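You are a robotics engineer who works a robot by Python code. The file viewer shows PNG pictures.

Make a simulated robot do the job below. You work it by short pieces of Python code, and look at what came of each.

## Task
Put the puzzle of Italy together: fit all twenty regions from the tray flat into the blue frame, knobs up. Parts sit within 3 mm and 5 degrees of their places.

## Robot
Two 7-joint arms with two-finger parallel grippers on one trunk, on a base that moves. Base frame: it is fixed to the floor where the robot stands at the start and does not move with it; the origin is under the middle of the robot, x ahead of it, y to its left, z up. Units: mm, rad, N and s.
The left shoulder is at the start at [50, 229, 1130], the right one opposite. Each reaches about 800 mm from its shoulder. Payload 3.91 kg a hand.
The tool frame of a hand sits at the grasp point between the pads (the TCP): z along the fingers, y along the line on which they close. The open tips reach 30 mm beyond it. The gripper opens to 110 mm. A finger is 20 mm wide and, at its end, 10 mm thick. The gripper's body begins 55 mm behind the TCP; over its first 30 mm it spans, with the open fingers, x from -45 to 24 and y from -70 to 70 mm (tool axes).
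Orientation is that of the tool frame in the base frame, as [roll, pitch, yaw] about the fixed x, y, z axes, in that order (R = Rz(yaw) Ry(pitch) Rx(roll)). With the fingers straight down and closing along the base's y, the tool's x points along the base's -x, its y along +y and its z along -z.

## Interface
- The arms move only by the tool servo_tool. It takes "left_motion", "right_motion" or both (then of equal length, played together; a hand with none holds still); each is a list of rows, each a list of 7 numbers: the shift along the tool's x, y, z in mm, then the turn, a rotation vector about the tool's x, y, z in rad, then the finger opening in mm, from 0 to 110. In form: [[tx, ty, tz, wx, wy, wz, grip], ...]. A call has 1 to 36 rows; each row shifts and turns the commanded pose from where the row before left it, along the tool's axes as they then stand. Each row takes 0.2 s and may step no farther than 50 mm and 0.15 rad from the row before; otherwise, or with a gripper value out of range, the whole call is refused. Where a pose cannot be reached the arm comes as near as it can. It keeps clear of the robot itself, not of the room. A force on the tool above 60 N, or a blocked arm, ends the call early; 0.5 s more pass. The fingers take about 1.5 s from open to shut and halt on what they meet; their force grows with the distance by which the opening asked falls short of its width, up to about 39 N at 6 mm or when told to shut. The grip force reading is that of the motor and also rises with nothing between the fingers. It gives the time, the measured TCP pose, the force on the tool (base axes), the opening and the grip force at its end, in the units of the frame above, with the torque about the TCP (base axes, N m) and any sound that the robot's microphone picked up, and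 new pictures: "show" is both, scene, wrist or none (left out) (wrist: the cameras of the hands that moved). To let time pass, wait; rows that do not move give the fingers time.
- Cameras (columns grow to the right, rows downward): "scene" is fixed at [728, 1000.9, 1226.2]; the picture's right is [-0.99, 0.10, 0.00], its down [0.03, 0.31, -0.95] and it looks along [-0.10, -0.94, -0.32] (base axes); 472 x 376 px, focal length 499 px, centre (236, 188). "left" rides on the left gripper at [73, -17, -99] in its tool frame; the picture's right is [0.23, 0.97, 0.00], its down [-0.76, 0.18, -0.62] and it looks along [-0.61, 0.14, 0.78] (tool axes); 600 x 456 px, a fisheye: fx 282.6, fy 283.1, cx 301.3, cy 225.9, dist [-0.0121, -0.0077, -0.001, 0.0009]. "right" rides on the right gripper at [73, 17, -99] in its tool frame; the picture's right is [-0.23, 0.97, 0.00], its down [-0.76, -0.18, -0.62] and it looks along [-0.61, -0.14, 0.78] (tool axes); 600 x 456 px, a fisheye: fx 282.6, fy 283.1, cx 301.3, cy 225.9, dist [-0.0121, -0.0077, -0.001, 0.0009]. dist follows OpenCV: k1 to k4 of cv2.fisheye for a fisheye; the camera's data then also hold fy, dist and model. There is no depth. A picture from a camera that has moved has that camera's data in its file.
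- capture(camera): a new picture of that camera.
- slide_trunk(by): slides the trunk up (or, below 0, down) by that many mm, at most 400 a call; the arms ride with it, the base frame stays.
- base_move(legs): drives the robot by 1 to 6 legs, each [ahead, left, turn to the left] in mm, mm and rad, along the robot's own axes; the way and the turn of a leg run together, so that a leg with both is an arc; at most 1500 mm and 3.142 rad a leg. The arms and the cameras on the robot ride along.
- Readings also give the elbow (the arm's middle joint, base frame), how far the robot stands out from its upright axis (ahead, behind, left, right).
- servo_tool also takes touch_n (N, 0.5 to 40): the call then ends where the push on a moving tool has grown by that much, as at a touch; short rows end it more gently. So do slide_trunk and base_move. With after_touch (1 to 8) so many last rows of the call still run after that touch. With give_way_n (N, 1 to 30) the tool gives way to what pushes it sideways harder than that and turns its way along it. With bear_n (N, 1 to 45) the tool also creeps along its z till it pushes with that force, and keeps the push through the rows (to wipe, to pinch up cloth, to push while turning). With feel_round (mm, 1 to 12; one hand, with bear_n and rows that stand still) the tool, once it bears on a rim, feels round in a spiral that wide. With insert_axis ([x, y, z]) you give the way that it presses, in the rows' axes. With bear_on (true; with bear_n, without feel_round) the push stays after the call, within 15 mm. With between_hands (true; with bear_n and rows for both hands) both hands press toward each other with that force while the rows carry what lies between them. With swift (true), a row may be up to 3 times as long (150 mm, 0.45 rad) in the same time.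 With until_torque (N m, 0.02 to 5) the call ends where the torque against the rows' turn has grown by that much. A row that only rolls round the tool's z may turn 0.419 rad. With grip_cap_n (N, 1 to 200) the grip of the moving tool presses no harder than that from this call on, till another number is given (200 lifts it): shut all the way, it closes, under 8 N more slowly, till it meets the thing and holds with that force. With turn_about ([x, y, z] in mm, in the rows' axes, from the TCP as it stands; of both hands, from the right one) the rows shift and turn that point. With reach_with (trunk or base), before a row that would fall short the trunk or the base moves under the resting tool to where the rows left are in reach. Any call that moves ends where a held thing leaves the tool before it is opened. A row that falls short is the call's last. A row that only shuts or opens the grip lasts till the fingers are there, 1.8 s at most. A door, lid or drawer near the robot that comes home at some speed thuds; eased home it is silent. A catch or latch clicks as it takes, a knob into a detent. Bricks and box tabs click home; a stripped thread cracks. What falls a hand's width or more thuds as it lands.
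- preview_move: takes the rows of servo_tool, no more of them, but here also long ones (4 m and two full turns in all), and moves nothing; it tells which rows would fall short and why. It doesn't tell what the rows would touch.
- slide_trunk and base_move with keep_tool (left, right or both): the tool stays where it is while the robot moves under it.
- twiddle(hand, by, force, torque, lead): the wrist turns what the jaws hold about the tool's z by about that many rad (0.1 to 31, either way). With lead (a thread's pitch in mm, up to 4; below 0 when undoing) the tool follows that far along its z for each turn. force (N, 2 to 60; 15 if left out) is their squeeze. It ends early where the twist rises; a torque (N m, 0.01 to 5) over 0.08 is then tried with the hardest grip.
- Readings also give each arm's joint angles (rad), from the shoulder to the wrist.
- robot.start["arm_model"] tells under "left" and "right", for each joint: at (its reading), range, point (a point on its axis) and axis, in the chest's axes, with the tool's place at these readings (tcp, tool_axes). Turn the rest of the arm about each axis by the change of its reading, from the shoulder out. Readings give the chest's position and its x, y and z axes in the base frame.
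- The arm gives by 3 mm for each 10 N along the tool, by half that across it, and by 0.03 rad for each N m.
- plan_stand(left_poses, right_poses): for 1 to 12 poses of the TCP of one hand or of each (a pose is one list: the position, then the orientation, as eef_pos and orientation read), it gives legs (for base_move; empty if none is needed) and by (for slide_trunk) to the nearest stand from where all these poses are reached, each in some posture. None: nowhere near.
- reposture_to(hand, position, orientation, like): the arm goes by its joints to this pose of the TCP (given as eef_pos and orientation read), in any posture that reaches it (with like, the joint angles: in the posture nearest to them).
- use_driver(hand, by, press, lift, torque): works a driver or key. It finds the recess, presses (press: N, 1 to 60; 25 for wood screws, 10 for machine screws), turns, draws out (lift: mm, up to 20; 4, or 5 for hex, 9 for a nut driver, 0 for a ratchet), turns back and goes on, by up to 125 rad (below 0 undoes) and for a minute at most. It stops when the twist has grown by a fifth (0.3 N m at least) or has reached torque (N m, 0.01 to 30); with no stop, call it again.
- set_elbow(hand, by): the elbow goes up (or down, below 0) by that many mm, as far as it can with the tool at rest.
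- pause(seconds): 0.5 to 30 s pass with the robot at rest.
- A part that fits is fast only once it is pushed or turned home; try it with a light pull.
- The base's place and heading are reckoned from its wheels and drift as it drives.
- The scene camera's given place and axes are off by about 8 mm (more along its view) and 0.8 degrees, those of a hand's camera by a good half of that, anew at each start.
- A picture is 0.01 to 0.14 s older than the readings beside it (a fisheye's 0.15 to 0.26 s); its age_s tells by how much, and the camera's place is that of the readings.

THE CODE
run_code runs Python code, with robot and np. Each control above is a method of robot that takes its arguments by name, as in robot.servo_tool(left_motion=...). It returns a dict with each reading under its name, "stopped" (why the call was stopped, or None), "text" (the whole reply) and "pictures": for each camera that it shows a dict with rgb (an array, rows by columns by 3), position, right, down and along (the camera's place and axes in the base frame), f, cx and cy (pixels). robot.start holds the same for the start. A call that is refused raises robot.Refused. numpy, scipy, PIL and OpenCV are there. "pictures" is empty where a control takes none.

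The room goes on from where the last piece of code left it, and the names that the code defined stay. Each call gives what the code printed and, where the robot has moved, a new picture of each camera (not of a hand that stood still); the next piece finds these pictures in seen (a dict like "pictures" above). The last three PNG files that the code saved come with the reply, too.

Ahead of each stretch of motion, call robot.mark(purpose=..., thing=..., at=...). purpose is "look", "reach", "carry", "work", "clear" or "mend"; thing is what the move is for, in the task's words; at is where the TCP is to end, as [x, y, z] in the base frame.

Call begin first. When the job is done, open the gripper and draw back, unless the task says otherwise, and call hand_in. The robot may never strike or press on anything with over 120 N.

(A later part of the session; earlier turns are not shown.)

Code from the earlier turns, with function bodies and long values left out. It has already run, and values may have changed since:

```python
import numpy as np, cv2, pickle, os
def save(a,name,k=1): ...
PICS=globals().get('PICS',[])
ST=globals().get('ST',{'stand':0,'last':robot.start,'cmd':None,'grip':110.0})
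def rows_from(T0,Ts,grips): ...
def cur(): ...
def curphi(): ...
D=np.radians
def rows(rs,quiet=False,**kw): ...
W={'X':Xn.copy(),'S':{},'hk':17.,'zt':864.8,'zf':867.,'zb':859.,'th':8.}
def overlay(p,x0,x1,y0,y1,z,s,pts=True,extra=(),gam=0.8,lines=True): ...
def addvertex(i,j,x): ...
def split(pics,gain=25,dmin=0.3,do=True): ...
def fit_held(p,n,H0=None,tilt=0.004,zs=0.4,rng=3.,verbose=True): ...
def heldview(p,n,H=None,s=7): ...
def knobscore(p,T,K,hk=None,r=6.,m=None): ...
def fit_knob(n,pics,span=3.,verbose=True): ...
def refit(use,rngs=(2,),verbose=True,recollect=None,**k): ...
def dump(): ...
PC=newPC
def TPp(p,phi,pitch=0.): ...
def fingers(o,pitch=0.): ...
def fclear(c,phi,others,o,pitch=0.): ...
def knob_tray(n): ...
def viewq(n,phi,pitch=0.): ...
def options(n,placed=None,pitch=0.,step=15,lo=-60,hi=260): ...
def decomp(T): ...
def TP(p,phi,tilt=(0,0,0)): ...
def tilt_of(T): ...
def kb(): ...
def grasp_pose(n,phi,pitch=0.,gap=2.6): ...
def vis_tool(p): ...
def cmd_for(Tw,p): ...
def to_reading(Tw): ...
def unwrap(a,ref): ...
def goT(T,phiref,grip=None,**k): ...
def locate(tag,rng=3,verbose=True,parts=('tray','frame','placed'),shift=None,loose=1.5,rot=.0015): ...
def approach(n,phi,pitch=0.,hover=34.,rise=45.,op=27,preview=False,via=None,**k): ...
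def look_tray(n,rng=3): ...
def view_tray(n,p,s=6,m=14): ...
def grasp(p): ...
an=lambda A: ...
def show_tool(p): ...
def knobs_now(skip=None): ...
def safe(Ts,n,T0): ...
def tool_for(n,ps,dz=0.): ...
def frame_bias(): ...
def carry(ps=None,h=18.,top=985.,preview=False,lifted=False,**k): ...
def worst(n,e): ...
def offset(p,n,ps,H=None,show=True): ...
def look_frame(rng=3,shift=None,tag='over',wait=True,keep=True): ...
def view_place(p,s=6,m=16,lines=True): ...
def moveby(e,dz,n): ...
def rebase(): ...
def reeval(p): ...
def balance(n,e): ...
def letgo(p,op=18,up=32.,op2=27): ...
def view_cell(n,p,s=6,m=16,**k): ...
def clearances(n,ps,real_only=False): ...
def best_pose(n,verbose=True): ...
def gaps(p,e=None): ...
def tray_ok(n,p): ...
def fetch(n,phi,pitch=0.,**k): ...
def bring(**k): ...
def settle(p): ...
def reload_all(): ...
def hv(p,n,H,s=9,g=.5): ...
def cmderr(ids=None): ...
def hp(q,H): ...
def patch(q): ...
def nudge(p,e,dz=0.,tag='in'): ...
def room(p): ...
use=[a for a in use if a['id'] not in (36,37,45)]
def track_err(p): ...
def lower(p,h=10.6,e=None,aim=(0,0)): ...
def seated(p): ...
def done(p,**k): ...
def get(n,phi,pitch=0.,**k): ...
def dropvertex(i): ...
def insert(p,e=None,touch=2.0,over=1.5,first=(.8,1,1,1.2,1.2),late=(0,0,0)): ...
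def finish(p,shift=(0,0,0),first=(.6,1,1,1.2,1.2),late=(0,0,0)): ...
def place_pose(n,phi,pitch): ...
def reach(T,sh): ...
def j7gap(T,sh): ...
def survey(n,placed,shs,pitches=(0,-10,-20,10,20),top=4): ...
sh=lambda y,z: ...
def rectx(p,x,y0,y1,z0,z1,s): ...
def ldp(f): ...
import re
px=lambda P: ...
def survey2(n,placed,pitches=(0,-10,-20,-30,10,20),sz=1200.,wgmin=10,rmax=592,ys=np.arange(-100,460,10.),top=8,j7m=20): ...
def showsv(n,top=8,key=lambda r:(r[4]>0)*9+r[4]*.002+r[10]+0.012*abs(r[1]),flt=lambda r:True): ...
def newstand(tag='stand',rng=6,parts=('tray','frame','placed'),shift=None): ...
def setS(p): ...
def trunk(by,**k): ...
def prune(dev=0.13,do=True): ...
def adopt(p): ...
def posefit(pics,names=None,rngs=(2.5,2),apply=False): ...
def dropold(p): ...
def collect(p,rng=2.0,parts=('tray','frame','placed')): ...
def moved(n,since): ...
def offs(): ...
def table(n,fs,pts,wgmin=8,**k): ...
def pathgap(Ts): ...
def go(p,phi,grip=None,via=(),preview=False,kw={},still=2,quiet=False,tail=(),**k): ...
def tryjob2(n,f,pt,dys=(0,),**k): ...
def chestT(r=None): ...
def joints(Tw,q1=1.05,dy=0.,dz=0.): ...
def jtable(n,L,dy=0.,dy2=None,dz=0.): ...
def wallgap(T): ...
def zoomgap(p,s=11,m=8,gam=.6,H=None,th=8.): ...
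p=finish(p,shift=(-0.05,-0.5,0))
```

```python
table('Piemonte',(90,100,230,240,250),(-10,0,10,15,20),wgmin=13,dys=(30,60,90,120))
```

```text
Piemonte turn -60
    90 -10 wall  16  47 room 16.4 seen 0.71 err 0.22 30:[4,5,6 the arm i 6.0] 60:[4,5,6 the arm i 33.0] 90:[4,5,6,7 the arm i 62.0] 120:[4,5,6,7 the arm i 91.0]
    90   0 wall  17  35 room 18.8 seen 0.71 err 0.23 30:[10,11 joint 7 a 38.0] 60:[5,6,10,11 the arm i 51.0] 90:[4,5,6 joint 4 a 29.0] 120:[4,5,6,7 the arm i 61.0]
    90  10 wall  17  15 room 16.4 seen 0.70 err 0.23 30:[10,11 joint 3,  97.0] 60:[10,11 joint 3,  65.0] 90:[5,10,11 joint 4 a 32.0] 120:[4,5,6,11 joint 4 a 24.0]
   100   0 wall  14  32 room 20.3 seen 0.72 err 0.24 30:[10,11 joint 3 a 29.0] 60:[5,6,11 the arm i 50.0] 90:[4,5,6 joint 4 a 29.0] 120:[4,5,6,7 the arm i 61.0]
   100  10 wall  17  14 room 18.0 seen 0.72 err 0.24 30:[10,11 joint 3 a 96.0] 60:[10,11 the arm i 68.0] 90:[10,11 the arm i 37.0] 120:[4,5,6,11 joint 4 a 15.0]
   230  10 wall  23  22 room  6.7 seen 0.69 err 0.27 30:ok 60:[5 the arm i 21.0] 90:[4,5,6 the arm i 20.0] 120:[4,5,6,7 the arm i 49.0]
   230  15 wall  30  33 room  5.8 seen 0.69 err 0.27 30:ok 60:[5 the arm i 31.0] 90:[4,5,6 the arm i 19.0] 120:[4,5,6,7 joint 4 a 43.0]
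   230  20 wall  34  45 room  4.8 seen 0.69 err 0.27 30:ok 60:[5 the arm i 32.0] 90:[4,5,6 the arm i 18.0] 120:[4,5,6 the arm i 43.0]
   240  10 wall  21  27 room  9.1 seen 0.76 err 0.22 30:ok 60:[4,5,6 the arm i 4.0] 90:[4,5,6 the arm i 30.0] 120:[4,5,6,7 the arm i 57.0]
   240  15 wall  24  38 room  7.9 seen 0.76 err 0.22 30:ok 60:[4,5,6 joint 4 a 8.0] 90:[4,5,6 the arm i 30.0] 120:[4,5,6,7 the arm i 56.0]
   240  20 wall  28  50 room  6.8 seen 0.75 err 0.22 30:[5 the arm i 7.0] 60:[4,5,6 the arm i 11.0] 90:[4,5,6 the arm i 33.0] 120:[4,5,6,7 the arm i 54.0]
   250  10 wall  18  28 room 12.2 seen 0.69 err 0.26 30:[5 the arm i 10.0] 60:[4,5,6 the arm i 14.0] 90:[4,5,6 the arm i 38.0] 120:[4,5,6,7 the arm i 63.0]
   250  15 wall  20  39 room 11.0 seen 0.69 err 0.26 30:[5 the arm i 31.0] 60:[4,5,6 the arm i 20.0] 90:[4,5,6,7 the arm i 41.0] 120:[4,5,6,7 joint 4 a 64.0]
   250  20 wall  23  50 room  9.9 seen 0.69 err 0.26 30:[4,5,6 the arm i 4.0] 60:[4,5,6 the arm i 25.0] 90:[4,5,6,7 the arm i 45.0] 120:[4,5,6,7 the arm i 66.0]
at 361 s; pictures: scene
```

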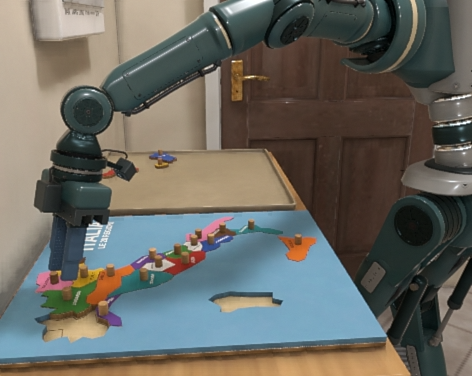

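```python
ST['placed'].append('Piemonte')
try: table('Aosta',(90,100,110,120,130,140,250,260,270,280),(-30,-20,-10,0,20),wgmin=12,dys=(0,60,100))
finally: ST['placed'].remove('Piemonte')
```

```text
Aosta turn -109
    90 -30 wall 105  56 room  4.4 seen 0.57 err 0.46 0:[5,10,11 the arm i 10.0] 60:[4,5,6,10,11 joint 4 a 43.0] 100:[4,5,6,7,10,11 joint 4 a 82.0]
    90 -20 wall 106  40 room  6.6 seen 0.52 err 0.47 0:[10,11 joint 7 a 143.0] 60:[4,5,6,10,11 joint 4 a 10.0] 100:[4,5,6,10,11 the arm i 49.0]
    90 -10 wall 106  26 room  8.9 seen 0.43 err 0.64 0:[10,11 joint 7 a 157.0] 60:[10,11 joint 7 a 126.0] 100:[4,5,6,10,11 the arm i 13.0]
    90   0 wall 107  12 room 11.4 seen 0.39 err 0.76 0:[10,11 joint 7 a 170.0] 60:[10,11 joint 7 a 144.0] 100:[10,11 joint 7 a 122.0]
   100 -30 wall  91  65 room  6.8 seen 0.57 err 0.46 0:[5,6,10,11 the arm i 64.0] 60:[4,5,6,7,10,11 the arm i 59.0] 100:[4,5,6,7,10,11 joint 4 a 96.0]
   100 -20 wall  95  50 room  9.0 seen 0.52 err 0.46 0:[10,11 joint 7 a 113.0] 60:[4,5,6,10,11 joint 4 a 21.0] 100:[4,5,6,7,10,11 the arm i 61.0]
   100 -10 wall  99  34 room 11.4 seen 0.48 err 0.52 0:[10,11 joint 7 a 126.0] 60:[10,11 joint 7 a 93.0] 100:[4,5,6,10,11 the arm i 19.0]
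   100   0 wall 104  20 room 13.8 seen 0.39 err 0.68 0:[10,11 joint 7 a 146.0] 60:[10,11 joint 7 a 113.0] 100:[10,11 joint 7 a 91.0]
   110 -30 wall  72  70 room  8.6 seen 0.57 err 0.46 0:[4,5,6,10,11 joint 4 a 15.0] 60:[4,5,6,7,10,11 joint 4 a 71.0] 100:[4,5,6,7,10,11 the arm i 108.0]
   110 -20 wall  78  54 room 10.8 seen 0.52 err 0.46 0:[10,11 joint 7 a 80.0] 60:[4,5,6,10,11 the arm i 30.0] 100:[4,5,6,7,10,11 joint 4 a 71.0]
   110 -10 wall  86  39 room 13.1 seen 0.41 err 0.61 0:[10,11 joint 7 a 100.0] 60:[10,11 joint 7 a 65.0] 100:[4,5,6,10,11 the arm i 24.0]
   110   0 wall  95  25 room 15.5 seen 0.35 err 0.78 0:[10,11 joint 7 a 124.0] 60:[10,11 joint 7 a 88.0] 100:[10,11 joint 7 a 65.0]
   120 -30 wall  49  60 room 11.2 seen 0.54 err 0.48 0:[4,5,6,10,11 the arm i 26.0] 60:[4,5,6,7,10,11 joint 4 a 82.0] 100:[4,5,6,7 joint 4 a 120.0]
   120 -20 wall  58  45 room 13.1 seen 0.46 err 0.58 0:[10,11 joint 7 a 52.0] 60:[4,5,6,10,11 the arm i 37.0] 100:[4,5,6,7,11 the arm i 78.0]
   120 -10 wall  69  30 room 15.2 seen 0.37 err 0.77 0:[10,11 joint 7 a 75.0] 60:[10,11 joint 7 a 41.0] 100:[4,5,6,10,11 the arm i 27.0]
   120   0 wall  82  16 room 17.5 seen 0.33 err 0.95 0:[10,11 joint 7 a 103.0] 60:[10,11 joint 7 a 66.0] 100:[10,11 joint 7 a 43.0]
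   130 -30 wall  30  51 room  9.0 seen 0.48 err 0.57 0:[4,5,6,10,11 the arm i 35.0] 60:[4,5,6,7 joint 4 a 92.0] 100:[4,5,6,7 the arm i 130.0]
   130 -20 wall  41  36 room 11.2 seen 0.39 err 0.72 0:[10,11 joint 7 a 23.0] 60:[4,5,6 joint 4 a 43.0] 100:[4,5,6,7 the arm i 84.0]
   130 -10 wall  55  22 room 13.5 seen 0.33 err 0.89 0:[10,11 joint 7 a 53.0] 60:[10,11 joint 7 a 18.0] 100:[4,5,6 the arm i 30.0]
   140 -30 wall  15  42 room  7.1 seen 0.46 err 0.58 0:[4,5,6 the arm i 41.0] 60:[4,5,6,7 the arm i 99.0] 100:[4,5,6,7 the arm i 138.0]
   140 -20 wall  28  29 room  9.3 seen 0.35 err 0.80 0:[11 joint 7 a 52.0] 60:[4,5,6 the arm i 46.0] 100:[4,5,6,7 the arm i 90.0]
   140 -10 wall  45  16 room 11.7 seen 0.26 err 1.42 0:[10,11 joint 7 a 40.0] 60:[11 joint 7 a 11.0] 100:[4,5,6 the arm i 31.0]
   280  20 wall  90  14 room  9.0 seen 0.13 err 0.99 0:[10,11 the arm i 15.0] 60:[4,5,6 the arm i 20.0] 100:[4,5,6,7 the arm i 52.0]
at 361 s; pictures: scene
```

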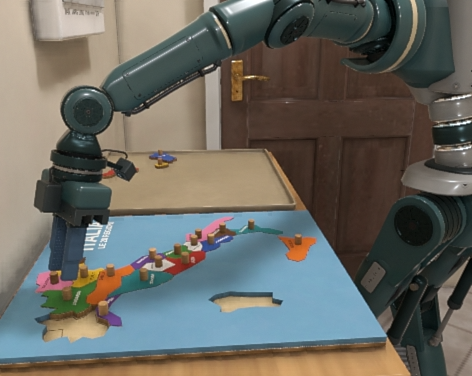

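```python
def feas(n,f,pt,rot=None,dys=range(-40,141,20),dz=0.):
    A=to_reading(grasp_pose(n,D(f),D(pt))); B=to_reading(place_pose(n,D(f),D(pt))); r0=(-PC[n]['tray'][2]+np.pi)%(2*np.pi)-np.pi; rot=r0+(0 if rot is None else rot*2*np.pi); out=''
    for dy in dys:
        sh=np.array([0,-dy,-dz]); T0=cur(); ph0=curphi(); Ts=[]; pa=A[:3,3]+sh; pb=B[:3,3]+sh; ta=tilt_of(A); up=np.array([0,0,60.]); p0=T0[:3,3]+[-60,0,30]
        for s in np.linspace(0,1,9)[1:]: Ts.append(TP(p0+(pa+up-p0)*s,ph0+(D(f)-ph0)*s,tilt_of(T0)*(1-s)+ta*s))
        for z in (40,20,-2,30): Ts.append(TP(pa+[0,0,z],D(f),ta))
        for s in np.linspace(0,1,13): Ts.append(TP(pa+up+(pb-pa)*s,D(f)+rot*min(1,s*1.1),ta))
        for z in (45,30,15,-2): Ts.append(TP(pb+[0,0,z],D(f)+rot,ta))
        t=robot.preview_move(left_motion=rows_from(T0,Ts,[27]*len(Ts)))['text']
        if t.startswith('every'): out+=' %d'%dy
        else:
            rws=[int(v) for v in re.search(r'short: row ([\d, ]+)',t).group(1).replace(',',' ').split()]; out+=' '+('P' if min(rws)<15 else '')+('F' if max(rws)>=15 else '')
    print(n,f,pt,'place %.0f'%(f+np.degrees(rot)),'wall %.0f %.0f'%(wallgap(grasp_pose(n,D(f),D(pt))),wallgap(place_pose(n,D(f),D(pt)))),'seen %.2f err %.2f'%viewq(n,D(f),D(pt)),'|',out)
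for f,pt in [(240,10),(240,15),(240,20),(235,15),(100,0),(90,-10)]: feas('Piemonte',f,pt)
for f,pt in [(100,-20),(90,-20),(80,-20),(70,-20),(90,-15),(80,-15),(70,-10),(50,-20)]: feas('Aosta',f,pt,1)
for f,pt in [(135,-20),(140,-20),(140,-15),(200,0)]: feas('Aosta',f,pt)
for f,pt in [(170,0),(170,10),(180,10)]: feas('Sardegna',f,pt)
```

```text
Piemonte 240 10 place 180 wall 21 27 seen 0.76 err 0.22 |  F F F 20 P P P P P P
Piemonte 240 15 place 180 wall 24 38 seen 0.76 err 0.22 |  F F 0 20 P P P P P P
Piemonte 240 20 place 180 wall 28 50 seen 0.75 err 0.22 |  F -20 0 20 P P P P P P
Piemonte 235 15 place 175 wall 27 36 seen 0.73 err 0.24 |  F F F 20 40 P P P P P
Piemonte 100 0 place 40 wall 14 32 seen 0.72 err 0.24 |  F F F F F PF P P P P
Piemonte 90 -10 place 30 wall 16 47 seen 0.71 err 0.22 |  F F F PF P P P P P PF
Aosta 100 -20 place 351 wall 95 50 seen 0.52 err 0.46 |  F F F F P P P PF PF PF
Aosta 90 -20 place 341 wall 106 40 seen 0.52 err 0.47 |  F F F F PF P P P PF PF
Aosta 80 -20 place 331 wall 105 32 seen 0.46 err 0.63 |  F F F F F PF P P PF PF
Aosta 70 -20 place 321 wall 104 25 seen 0.48 err 0.73 |  F F F F F F PF P PF PF
Aosta 90 -15 place 341 wall 106 33 seen 0.48 err 0.55 |  F F F F F PF P P P PF
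Aosta 80 -15 place 331 wall 104 25 seen 0.43 err 0.73 |  F F F F F F P P P PF
Aosta 70 -10 place 321 wall 99 13 seen 0.43 err 0.84 |  F F F F F F F P P P
Aosta 50 -20 place 301 wall 109 16 seen 0.50 err 0.95 |  F F F F F F F PF PF P
Aosta 135 -20 place 26 wall 34 32 seen 0.41 err 0.67 |  F F F PF P P P P PF PF
Aosta 140 -20 place 31 wall 28 29 seen 0.35 err 0.80 |  F F F P P P P P PF PF
Aosta 140 -15 place 31 wall 36 22 seen 0.33 err 0.84 |  F F F F P P P P P PF
Aosta 200 0 place 91 wall 71 16 seen 0.24 err 1.49 |  F F F F F F F F PF P
Sardegna 170 0 place 221 wall 57 225 seen 0.71 err 0.24 |  -40 -20 0 P P P P P P PF
Sardegna 170 10 place 221 wall 77 240 seen 0.71 err 0.24 |  -40 -20 0 20 40 P P P P P
Sardegna 180 10 place 231 wall 81 250 seen 0.74 err 0.24 |  -40 -20 0 20 40 P P P P P
at 361 s; pictures: scene
```

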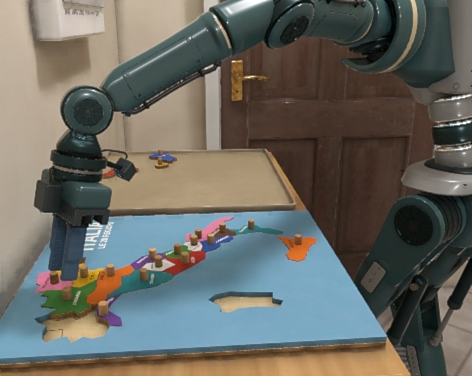

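```python
n='Sardegna'; p0=cur()[:3,3]; via=[[p0[0]-20,p0[1]-10,975],[790,250,975],[790,-370,965]]
q=get(n,175,8,via=via,turn=(0.15,0.9))
if q is not None: prune(); print(carry(best_pose(n),preview=True))
```

```text
every row is in reach wall (30.4, 0) 28
t 366.8 p [ 787.3 -375.7  926.2] phi 174.50 zax [144. -12.] F [0.2, -0.3, 0.5] M [-0.02, 0.02, -0.01] open 26.7 0.1 q [1.112, 0.536, -0.827, 0.819, -2.318, 1.564, 1.066] elb [625.6, -104.6, 1105.2] stop None
  err [-5.24 -0.55 -0.86] [ 0.06 -0.31 -0.58] rows 28
130 Sar over         n=  93 mad 0.20 out  3% tool-read [0.7  0.8  0.23] [-0.06 -0.04  0.13]
Sardegna knob moved [-0.42 -0.  ] pics [130]
tray pose moved [-0.31  0.28] 0.03 knob [-0.58  0.6 ] pts 52
to go [  4.82  -0.59 -29.03] [-0.01  0.32  0.6 ]
tray fit 52 good 0.94
t 369.3 p [ 793.3 -376.6  897.1] phi 175.47 zax [135.  -9.] F [0.2, -0.1, 0.2] M [0.01, 0.02, -0.03] open 26.7 0.2 q [1.107, 0.494, -0.836, 0.696, -2.321, 1.482, 1.037] elb [619.0, -114.3, 1104.7] stop None
  err [-4.06 -0.86 -0.93] [ 0.12 -0.12 -0.2 ] rows 8
t 370.4 p [ 793.2 -376.6  897. ] phi 175.47 zax [135.  -9.] F [0.1, 0.7, -0.3] M [0.0, -0.01, 0.04] open 10.8 38.8 q [1.107, 0.492, -0.836, 0.696, -2.321, 1.482, 1.035] elb [619.0, -114.3, 1104.7] stop None
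131 Sar grip         n=  40 mad 0.15 out  2% tool-read [-0.68  0.95  0.7 ] [ 0.01 -0.04 -0.1 ]
held n=67 mad 0.15 d [ 0.6  -0.65  0.18] [-0.02 -0.   -0.64] sd [0.05 0.05 0.15] [0.16 0.13 0.06]
knob in tool [-1.72  0.22  1.  ]
131 Sar grip         n=  40 mad 0.15 out  0% tool-read [-0.57  0.83  0.69] [ 0.01 -0.   -0.05]
X [ 1.85  0.3  -3.85] [-0.01 -0.35 -0.1 ] {'zt': 864.24, 'zf': 866.07, 'zb': 858.27, 'th': 8.91, 'dp': 0.62, 'dw': 0.25}
held n=69 mad 0.17 d [ 0.29 -0.67  0.11] [-0.03  0.04 -0.62] sd [0.05 0.04 0.1 ] [0.11 0.09 0.06]
aim [-0.  0.] -0.00 deg {'wall': np.float64(0.86)}
every row is in reach wall (70.0, 0) 26 clear of knobs (np.float64(17.0), 1, np.float64(17.0), np.float64(16.4)) top z 974
None
at 370 s; pictures: scene, left, a.png
```

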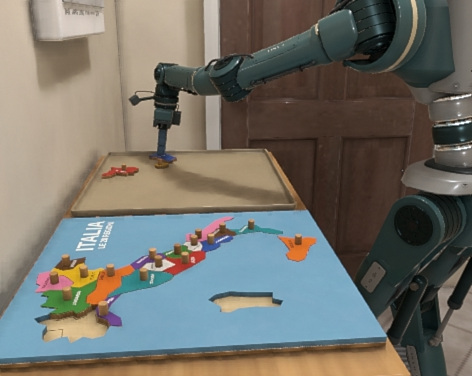

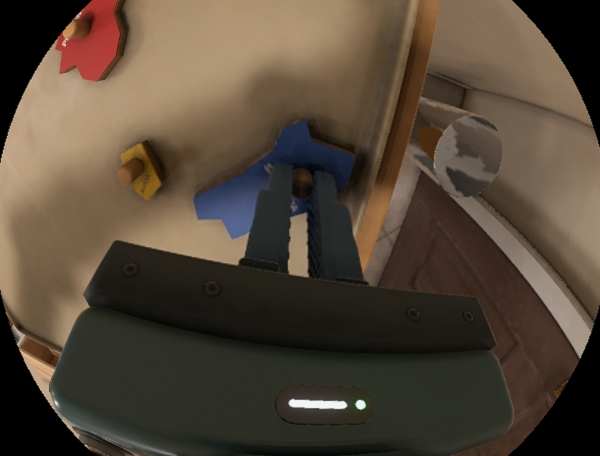

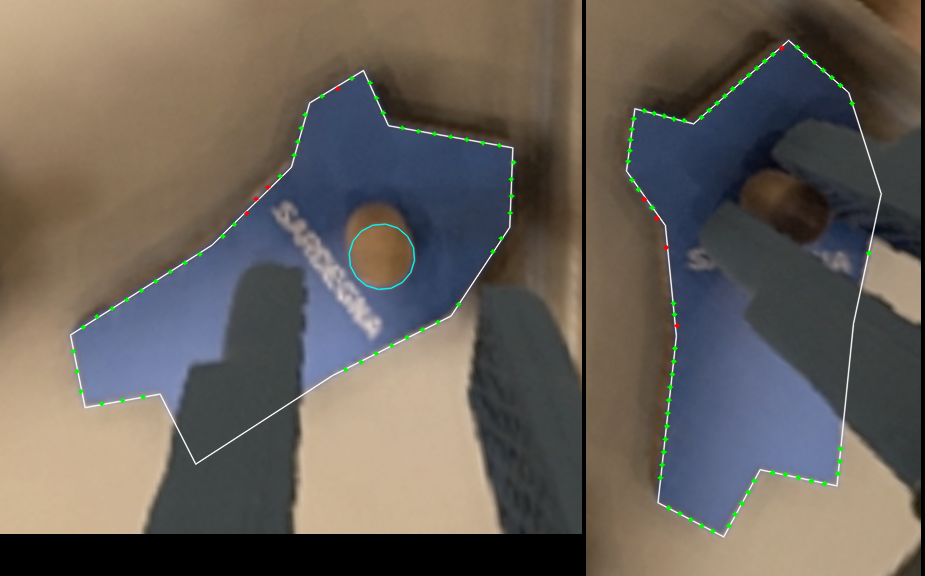

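```python
p=bring()
if p is not None and np.hypot(*p['e'][:2])<6: p=lower(p,h=10.2); room(p); save(zoomgap(p,s=8),'a.png')
```

```text
every row is in reach wall (70.0, 0) 26 clear of knobs (np.float64(17.0), 1, np.float64(17.0), np.float64(16.4)) top z 974
t 375.7 p [669.5 408.7 918.3] phi -133.07 zax [ 99. 100.] F [-1.3, 0.3, -0.2] M [-0.02, 0.02, -0.03] open 10.8 38.5 q [0.958, 2.417, -2.192, 1.583, -0.934, 0.538, 0.586] elb [472.0, 312.6, 1334.9] stop None
  err [ 0.32 -0.79 -0.81] [-0.02 -0.35 -0.42] rows 26
132 Sar over         n= 345 mad 0.27 out  6% tool-read [-0.31  0.88 -0.65] [-0.05  0.04 -0.08]
held n=60 mad 0.22 d [0.1  0.18 0.1 ] [-0.07  0.03 -0.04] sd [0.05 0.05 0.1 ] [0.11 0.1  0.06]
to add: dx 0.66 dy -1.47 dth 0.50 deg, height 17.80, worst edge 1.94
132 Sar over         n= 344 mad 0.26 out  5% tool-read [-0.28  0.77 -0.66] [-0.03  0.04 -0.06]
X [ 1.86  0.29 -3.83] [-0.01 -0.35 -0.1 ] {'zt': 864.23, 'zf': 866.07, 'zb': 858.27, 'th': 8.9, 'dp': 0.62, 'dw': 0.25}
held n=68 mad 0.18 d [ 0.29 -0.66  0.11] [-0.03  0.04 -0.62] sd [0.05 0.04 0.1 ] [0.11 0.09 0.06]
aim [-0.  0.] -0.00 deg {'wall': np.float64(0.86)}
held n=60 mad 0.22 d [0.1  0.18 0.09] [-0.06  0.02 -0.05] sd [0.05 0.05 0.1 ] [0.11 0.1  0.06]
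to add: dx 0.67 dy -1.44 dth 0.49 deg, height 17.79, worst edge 1.89
play now [2.16 0.67] -0.33
133 Sar low          n= 344 mad 0.27 out  7% tool-read [-0.69 -0.43  0.2 ] [-0.03  0.02 -0.  ]
held n=62 mad 0.16 d [0.08 0.09 0.03] [-0.03  0.03 -0.11] sd [0.05 0.04 0.1 ] [0.11 0.1  0.06]
to add: dx -0.72 dy -1.23 dth 0.49 deg, height 10.00, worst edge 2.00
asked [ 1.42 -1.1 ] 0.22 got [ 1.39 -0.21] -0.0
gaps {'wall': -0.99}
room {'wall': -0.99}
at 378 s; pictures: scene, left, b.png, a.png
```

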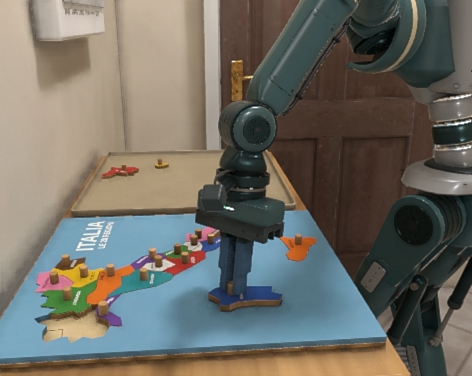

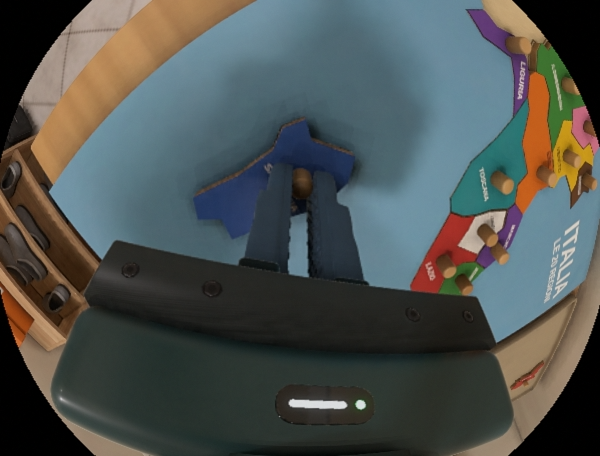

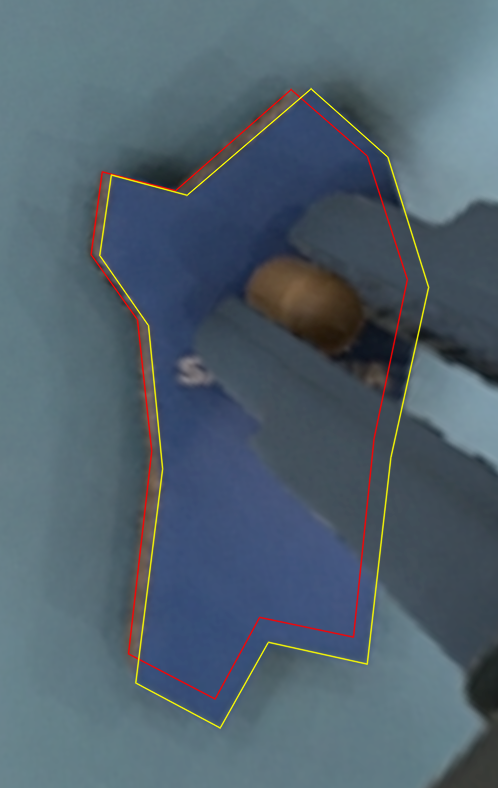

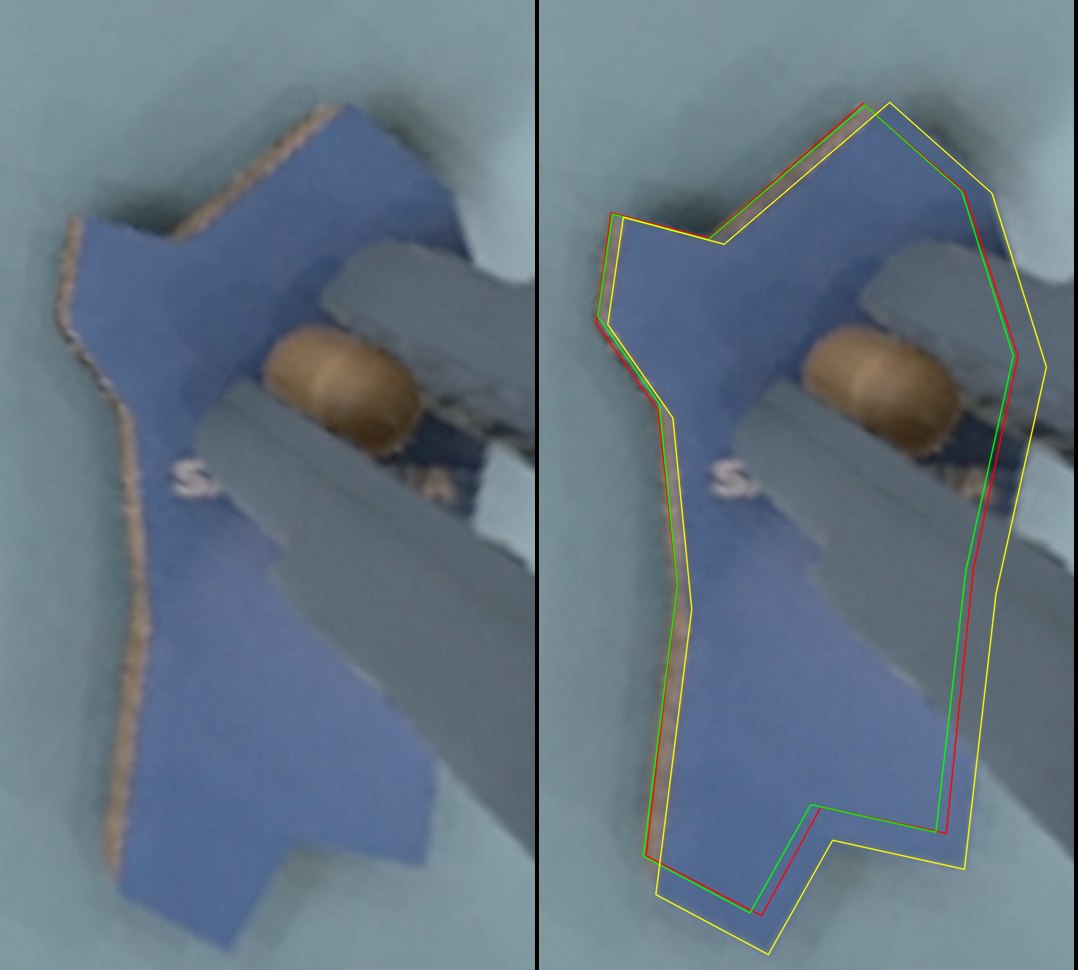

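```python
def resby(p):
    g={}
    for o,r in zip(p['obs'],p['res']): g.setdefault((o[0],o[1],o[2] if o[0]==4 else 0),[]).append(r)
    print(p['id'],{(k[1][:3],k[2]):(len(v),round(float(np.median(v)),2),round(float(1.48*np.median(np.abs(v))),2)) for k,v in g.items()})
resby(PICS[132]); resby(PICS[133]); posefit([PICS[132],PICS[133]])
save(overlay(PICS[133],480,980,80,540,W['zf'],3.),'a.png')
```

```text
132 {('R', 166): (6, 0.0, 0.03), ('R', 168): (3, -0.15, 0.23), ('R', 169): (29, -0.02, 0.04), ('F', 0): (60, 0.08, 0.18), ('Lom', 0): (22, -0.24, 0.38), ('Tos', 0): (47, -0.09, 0.41), ('Umb', 0): (16, 0.23, 0.34), ('Abr', 0): (8, -0.16, 0.32), ('Laz', 0): (32, -0.45, 0.67), ('Ven', 0): (21, 0.2, 0.3), ('Mar', 0): (15, -0.33, 0.49), ('Emi', 0): (45, -0.01, 0.12), ('Tre', 0): (5, -0.17, 0.26), ('Lig', 0): (29, -0.03, 0.24), ('Fri', 0): (6, -0.83, 1.22)}
133 {('R', 166): (6, 0.01, 0.04), ('R', 169): (29, -0.02, 0.04), ('F', 0): (62, 0.09, 0.2), ('Lom', 0): (21, -0.26, 0.4), ('Tos', 0): (49, -0.03, 0.47), ('Umb', 0): (18, 0.25, 0.37), ('Abr', 0): (8, -0.41, 0.6), ('Laz', 0): (32, -0.45, 0.68), ('Ven', 0): (16, 0.2, 0.29), ('Mar', 0): (15, -0.23, 0.34), ('Emi', 0): (46, -0.0, 0.15), ('Tre', 0): (2, -0.12, 0.18), ('Lig', 0): (33, -0.02, 0.19), ('Fri', 0): (7, -0.52, 1.4)}
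Lazio      n= 65 moved [-0.12 -0.46] -0.03 deg (edge 0.48) | off home [-0.5  -0.11] -0.08 deg
Abruzzo    n= 15 moved [-0.01 -0.61] 1.25 deg (edge 0.96) | off home [-0.25  0.15] 1.82 deg
Marche     n= 30 moved [-0.17 -0.31] 0.36 deg (edge 0.41) | off home [ 0.27 -0.21] -0.03 deg
Umbria     n= 34 moved [-0.34  0.23] -0.12 deg (edge 0.43) | off home [-1.76  0.21] -0.55 deg
Toscana    n= 98 moved [-0.27  0.32] -0.13 deg (edge 0.47) | off home [-0.46  0.65] 0.10 deg
Emilia     n= 93 moved [0.08 0.18] 0.02 deg (edge 0.20) | off home [-0.29  0.42] 0.22 deg
Veneto     n= 40 moved [-0.15  0.3 ] -0.04 deg (edge 0.35) | off home [0.12 0.05] 0.18 deg
Friuli     n= 14 moved [1.02 2.33] -0.74 deg (edge 2.57) | off home [1.51 2.67] -1.46 deg
Liguria    n= 62 moved [-0.1   0.23] 0.08 deg (edge 0.23) | off home [-0.55  0.36] -0.03 deg
Trentino   n=  7 moved [0.16 0.32] 0.02 deg (edge 0.35) | off home [ 0.3  -0.01] -0.06 deg
Lombardia  n= 42 moved [0.11 0.73] 0.33 deg (edge 0.93) | off home [-0.16 -0.18] 0.28 deg
at 378 s; pictures: a.png
```

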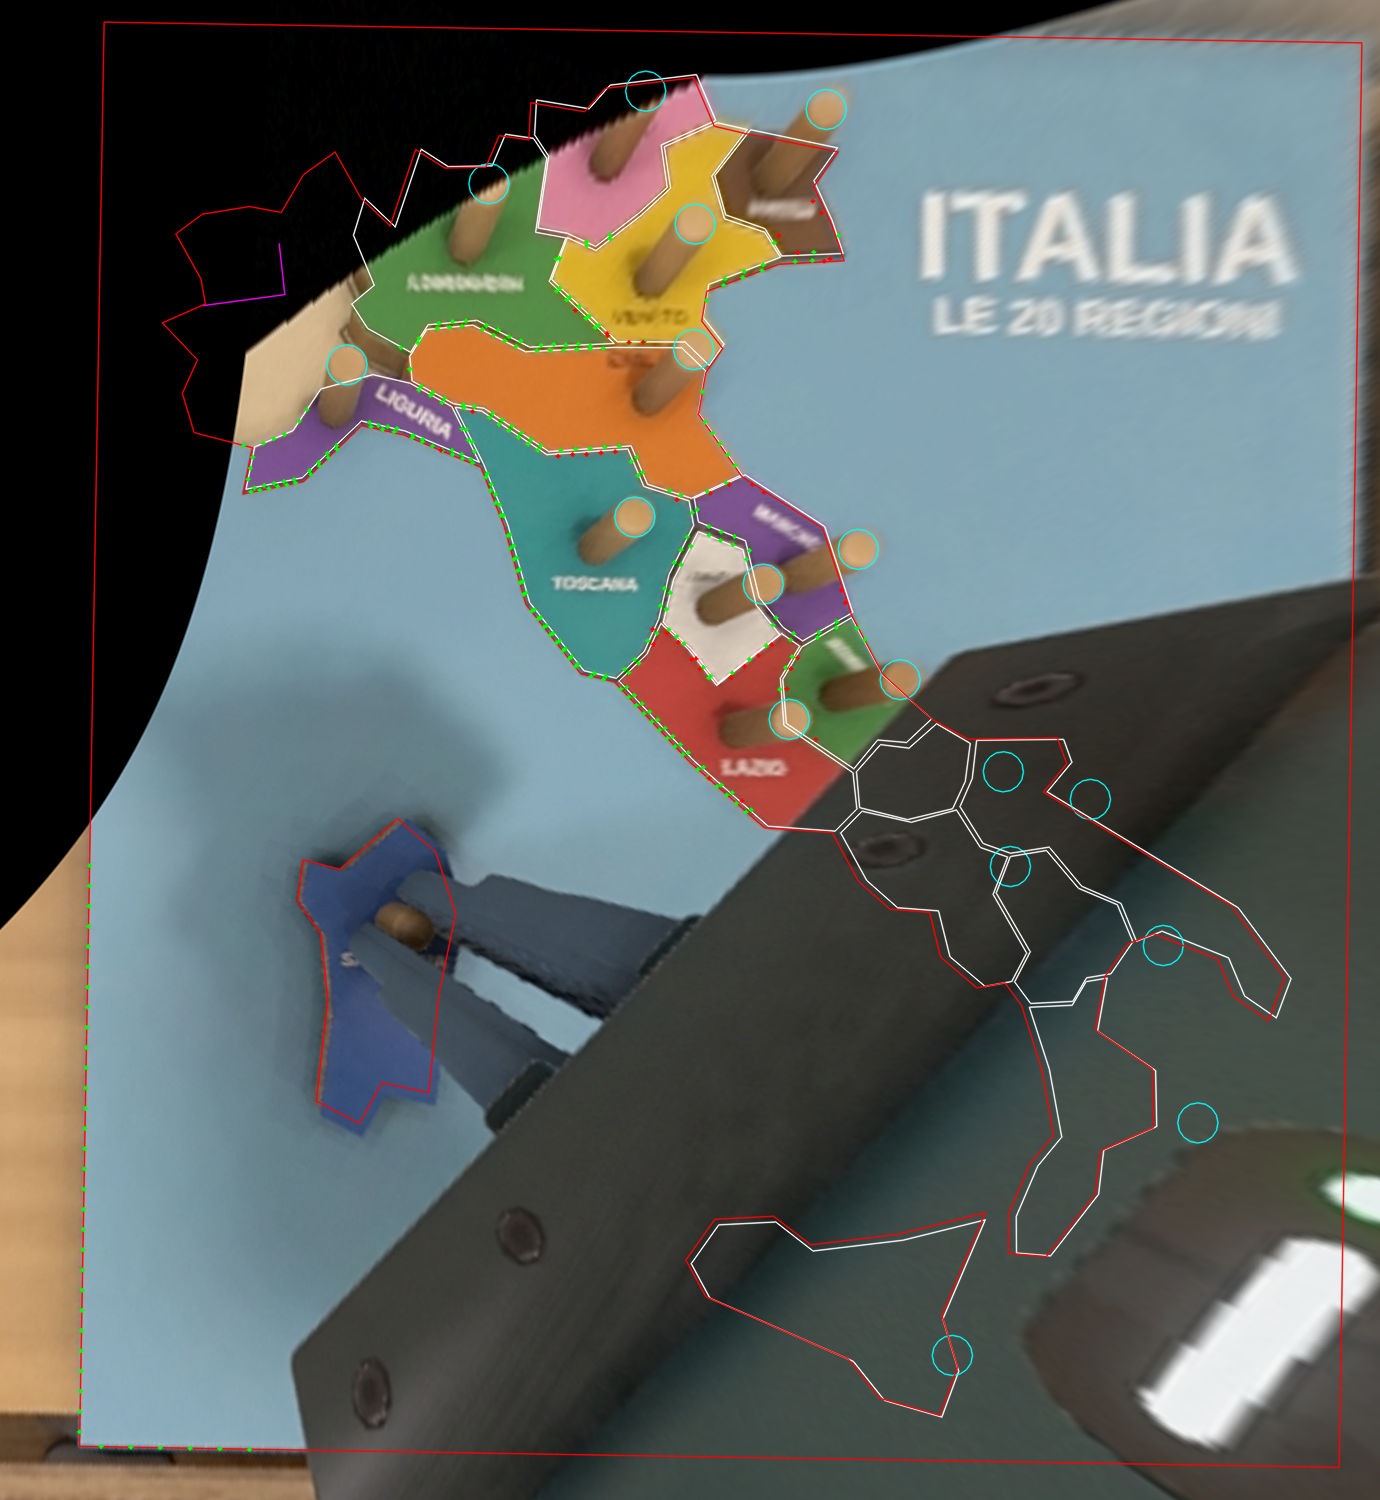

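```python
p=nudge(p,np.array([-0.65,-0.95,D(0.4),0]),dz=-1.2,tag='low'); save(zoomgap(p,s=8),'a.png')
```

```text
134 Sar low          n= 339 mad 0.24 out  6% tool-read [ 0.34 -0.07  0.35] [0.   0.06 0.04]
held n=56 mad 0.18 d [0.06 0.12 0.03] [-0.05  0.01 -0.05] sd [0.05 0.05 0.1 ] [0.11 0.1  0.06]
to add: dx 0.62 dy -0.16 dth -0.01 deg, height 8.53, worst edge 0.64
asked [-0.65 -0.95] 0.4 -1.2 got [-1.34 -1.07] 0.5 -1.47 F [-0.29, -0.1, -0.49]
gaps {'wall': 0.22}
at 379 s; pictures: scene, a.png
```

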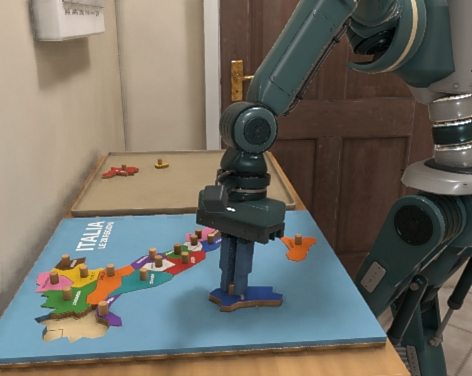

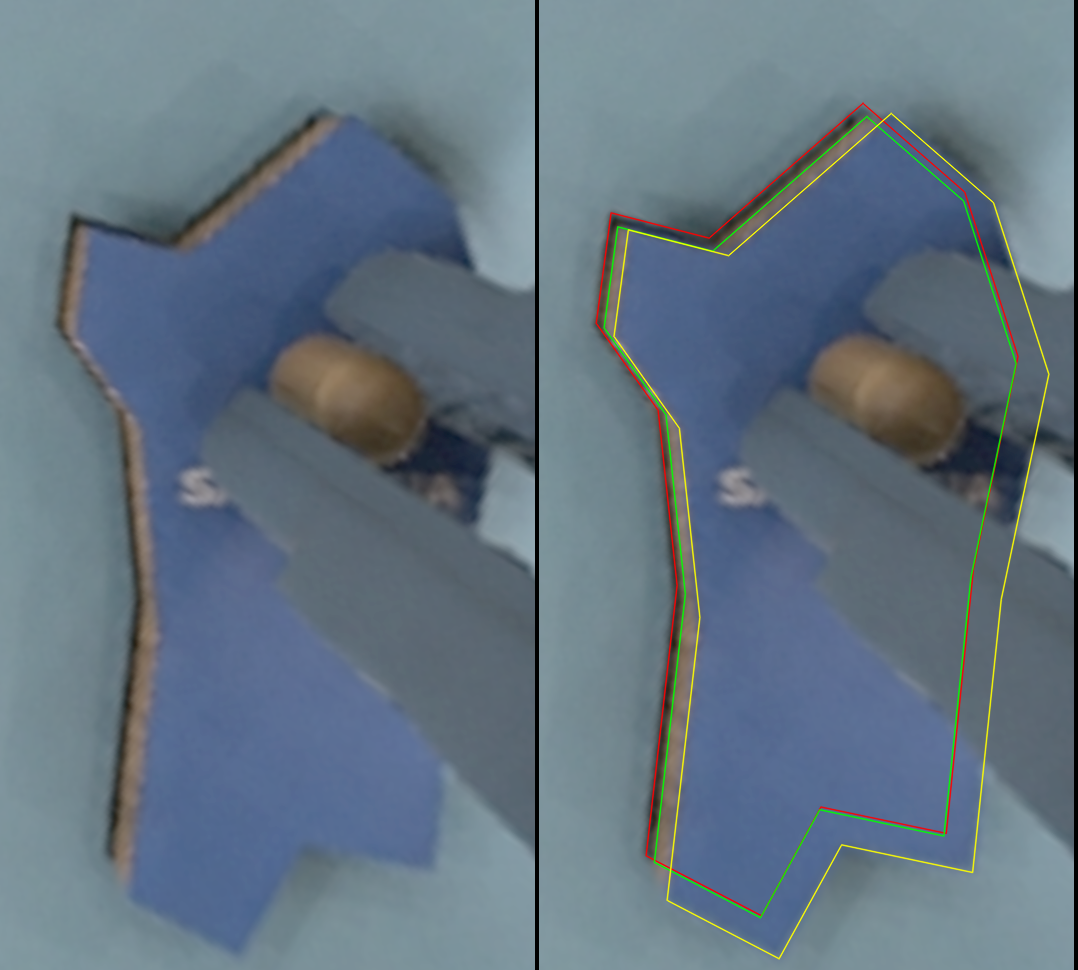

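```python
p=finish(p,shift=(0.42,-0.05,0),first=(0.1,.4,.7,1,1.2))
if seated(p): q=done(p)
```

```text
t 381.2 p [670.3 408.3 903.6] phi -132.62 zax [94. 99.] F [-0.1, 0.4, -0.5] M [0.02, 0.04, -0.01] open 10.8 39.0 q [0.977, 2.381, -2.229, 1.566, -0.93, 0.508, 0.606] elb [478.3, 313.7, 1325.9] stop stopped in row 8 (left hand): the force on the tool changed by as much as was asked; the commanded pose now lies on the row's line, as far along as the tool got
135 Sar in           n= 337 mad 0.24 out  6% tool-read [ 0.19 -0.17 -0.6 ] [ 0.05  0.06 -0.02]
to add: dx -0.39 dy 0.03 dth -0.07 deg, height 3.39 (3.2..3.5), worst edge 0.41
held n=66 mad 0.16 d [-0.01  0.03  0.14] [-0.44 -0.01 -0.11] sd [0.07 0.07 0.26] [0.35 0.23 0.08]
gaps {'wall': 0.45}
room {'wall': 0.45}
NOT SEATED
at 382 s; pictures: scene, left, a.png
```

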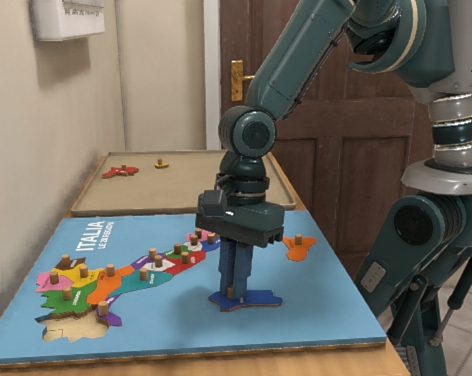

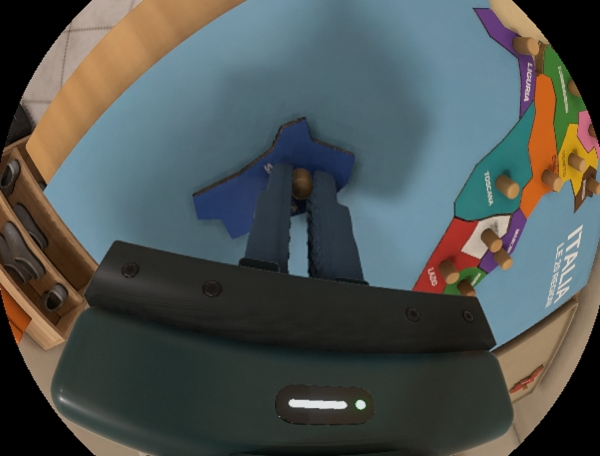

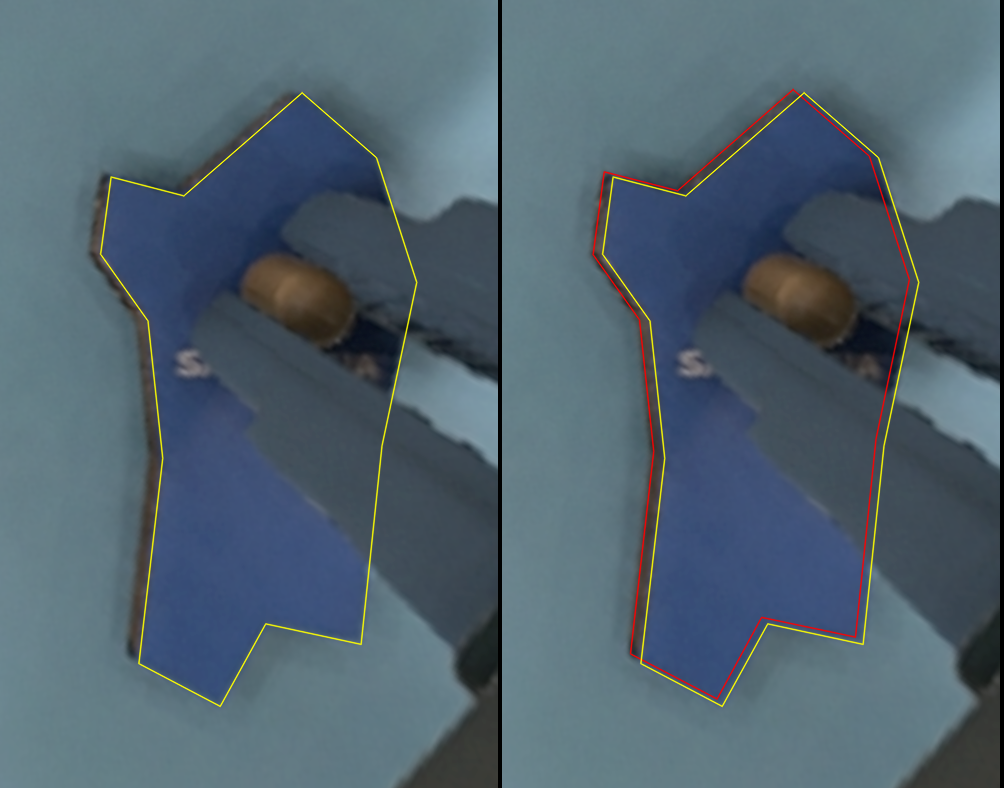

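```python
def rest(p,shift=(0,0,0),touch=3.,over=1.3):
    n=ST['job']['n']; e=np.r_[shift,0.]; tot=p['e'][3]+over; k=int(np.ceil(tot/1.1)); Ts=[moveby(e,-z,n) for z in np.linspace(0,tot,k+1)[1:]]; r=rows(rows_from(cur(),Ts,[0]*k),touch_n=touch)
    q=look_frame(tag='in'); gaps(q); print('SEATED' if seated(q) else 'NOT SEATED'); return q
p=rest(p,shift=(-0.15,0,0))
if seated(p): q=done(p)
```

```text
t 382.9 p [670.  408.3 900.4] phi -132.62 zax [94. 99.] F [0.2, 0.9, 1.7] M [0.03, 0.08, -0.02] open 10.8 39.4 q [0.984, 2.374, -2.238, 1.562, -0.93, 0.501, 0.606] elb [484.2, 315.5, 1324.1] stop None
136 Sar in           n= 326 mad 0.25 out  6% tool-read [0.03 0.3  0.02] [0.02 0.02 0.  ]
to add: dx -0.25 dy 0.21 dth -0.05 deg, height 0.13 (-0.0..0.2), worst edge 0.33
held n=72 mad 0.35 d [0.06 0.09 1.01] [ 1.02  1.2  -0.73] sd [0.05 0.07 0.21] [0.34 0.2  0.08]
gaps {'wall': 0.53}
SEATED
137 Sar left         n= 451 mad 0.26 out  5% tool-read [ 0.34 -0.04  0.04] [-0.03  0.04 -0.06]
Sardegna lies off by [ 0.24 -0.38] 0.03 deg worst edge 0.44 pts 45 None
137 Sar left         n= 451 mad 0.23 out  4% tool-read [ 0.38 -0.08 -0.03] [-0.04  0.03 -0.03]
X [ 1.84  0.31 -3.86] [-0.   -0.35 -0.1 ] {'zt': 864.28, 'zf': 866.12, 'zb': 858.32, 'th': 8.86, 'dp': 0.62, 'dw': 0.26}
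{'Sic': (-0.2, 0.4, -0.1), 'Pug': (0.2, -0.7, -0.1), 'Cam': (-0.1, -0.5, 0.3), 'Laz': (-0.4, 0.3, -0.0), 'Mol': (-0.8, 0.4, -1.3), 'Abr': (-0.2, 0.8, 0.6), 'Mar': (0.4, 0.1, -0.4), 'Umb': (-1.4, 0.0, -0.4), 'Tos': (-0.3, 0.5, 0.1), 'Bas': (0.5, -0.4, 0.5), 'Cal': (0.4, 0.2, 0.2), 'Emi': (-0.4, 0.3, 0.2), 'Ven': (0.2, -0.2, 0.2), 'Fri': (0.5, 0.4, -0.7), 'Lig': (-0.5, 0.2, -0.1), 'Tre': (0.2, -0.3, -0.1), 'Lom': (-0.2, -0.7, -0.1), 'Sar': (0.2, -0.4, 0.1)}
at 386 s; pictures: scene, left, b.png
```

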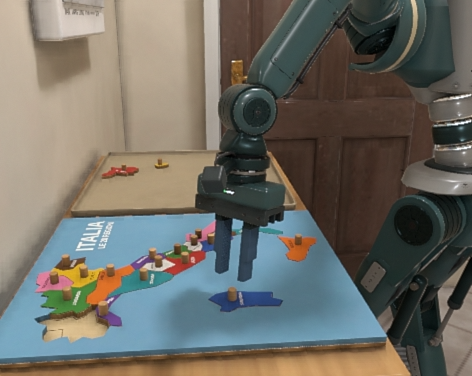

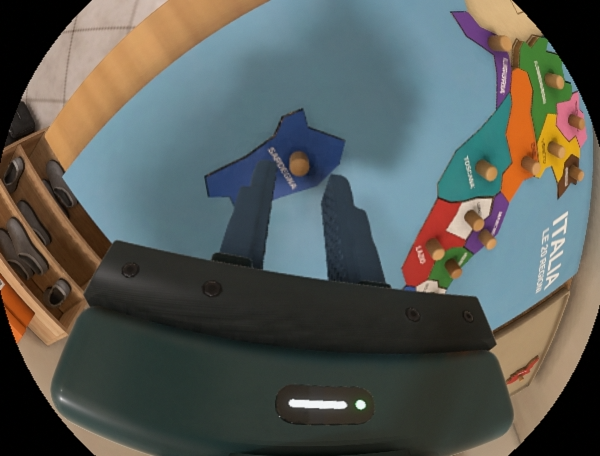

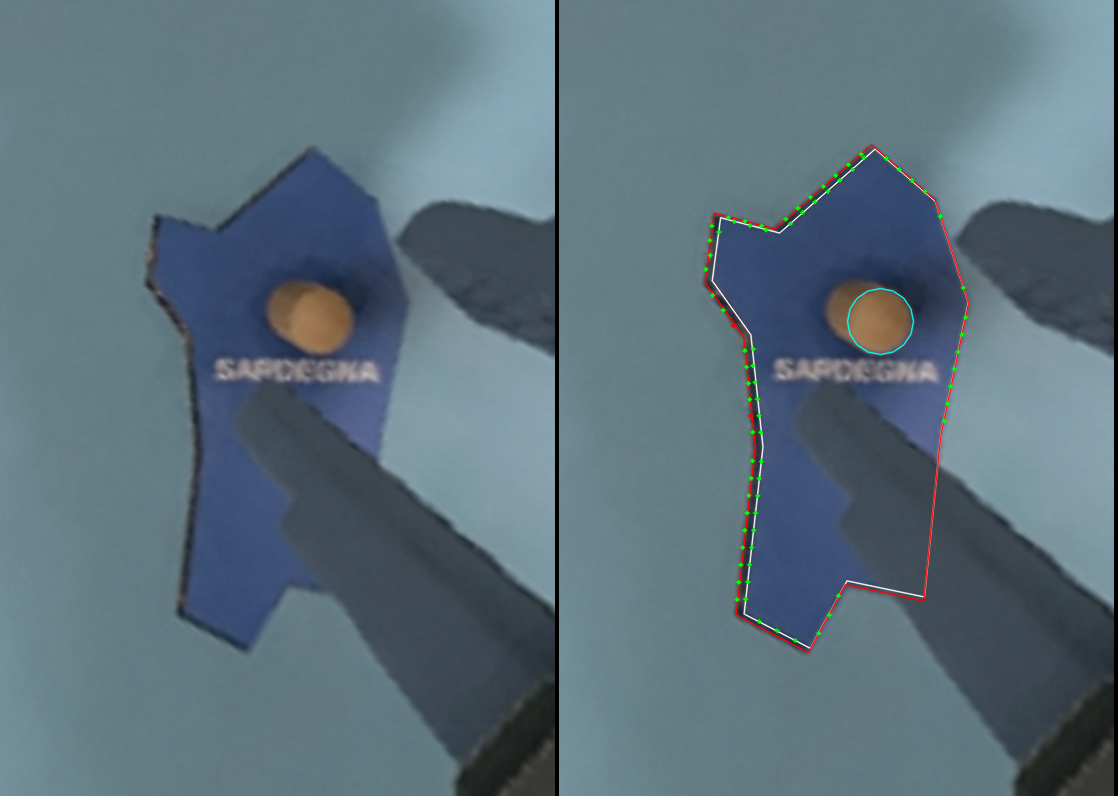

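```python
for q_ in use:
    if 132<=q_['id']<=137: q_['wt']=0.5
n='Piemonte'; p=approach(n,D(240),D(15),turn=(0.1,0.6))
if p is not None: print(tray_ok(n,p)); save(view_tray(n,p,s=7),'a.png')
```

```text
left hand would fall short: row 17, 18, 19, 21 (row 17: joint 1, 2 at its end (1 is at the shoulder); short by 6.0 mm and 0.0 rad; another posture of the arm reaches the last pose; with reach_with the robot looks for a place from which the rows are in reach) wall (24.3, 18) 22
at 386 s; pictures: scene
```

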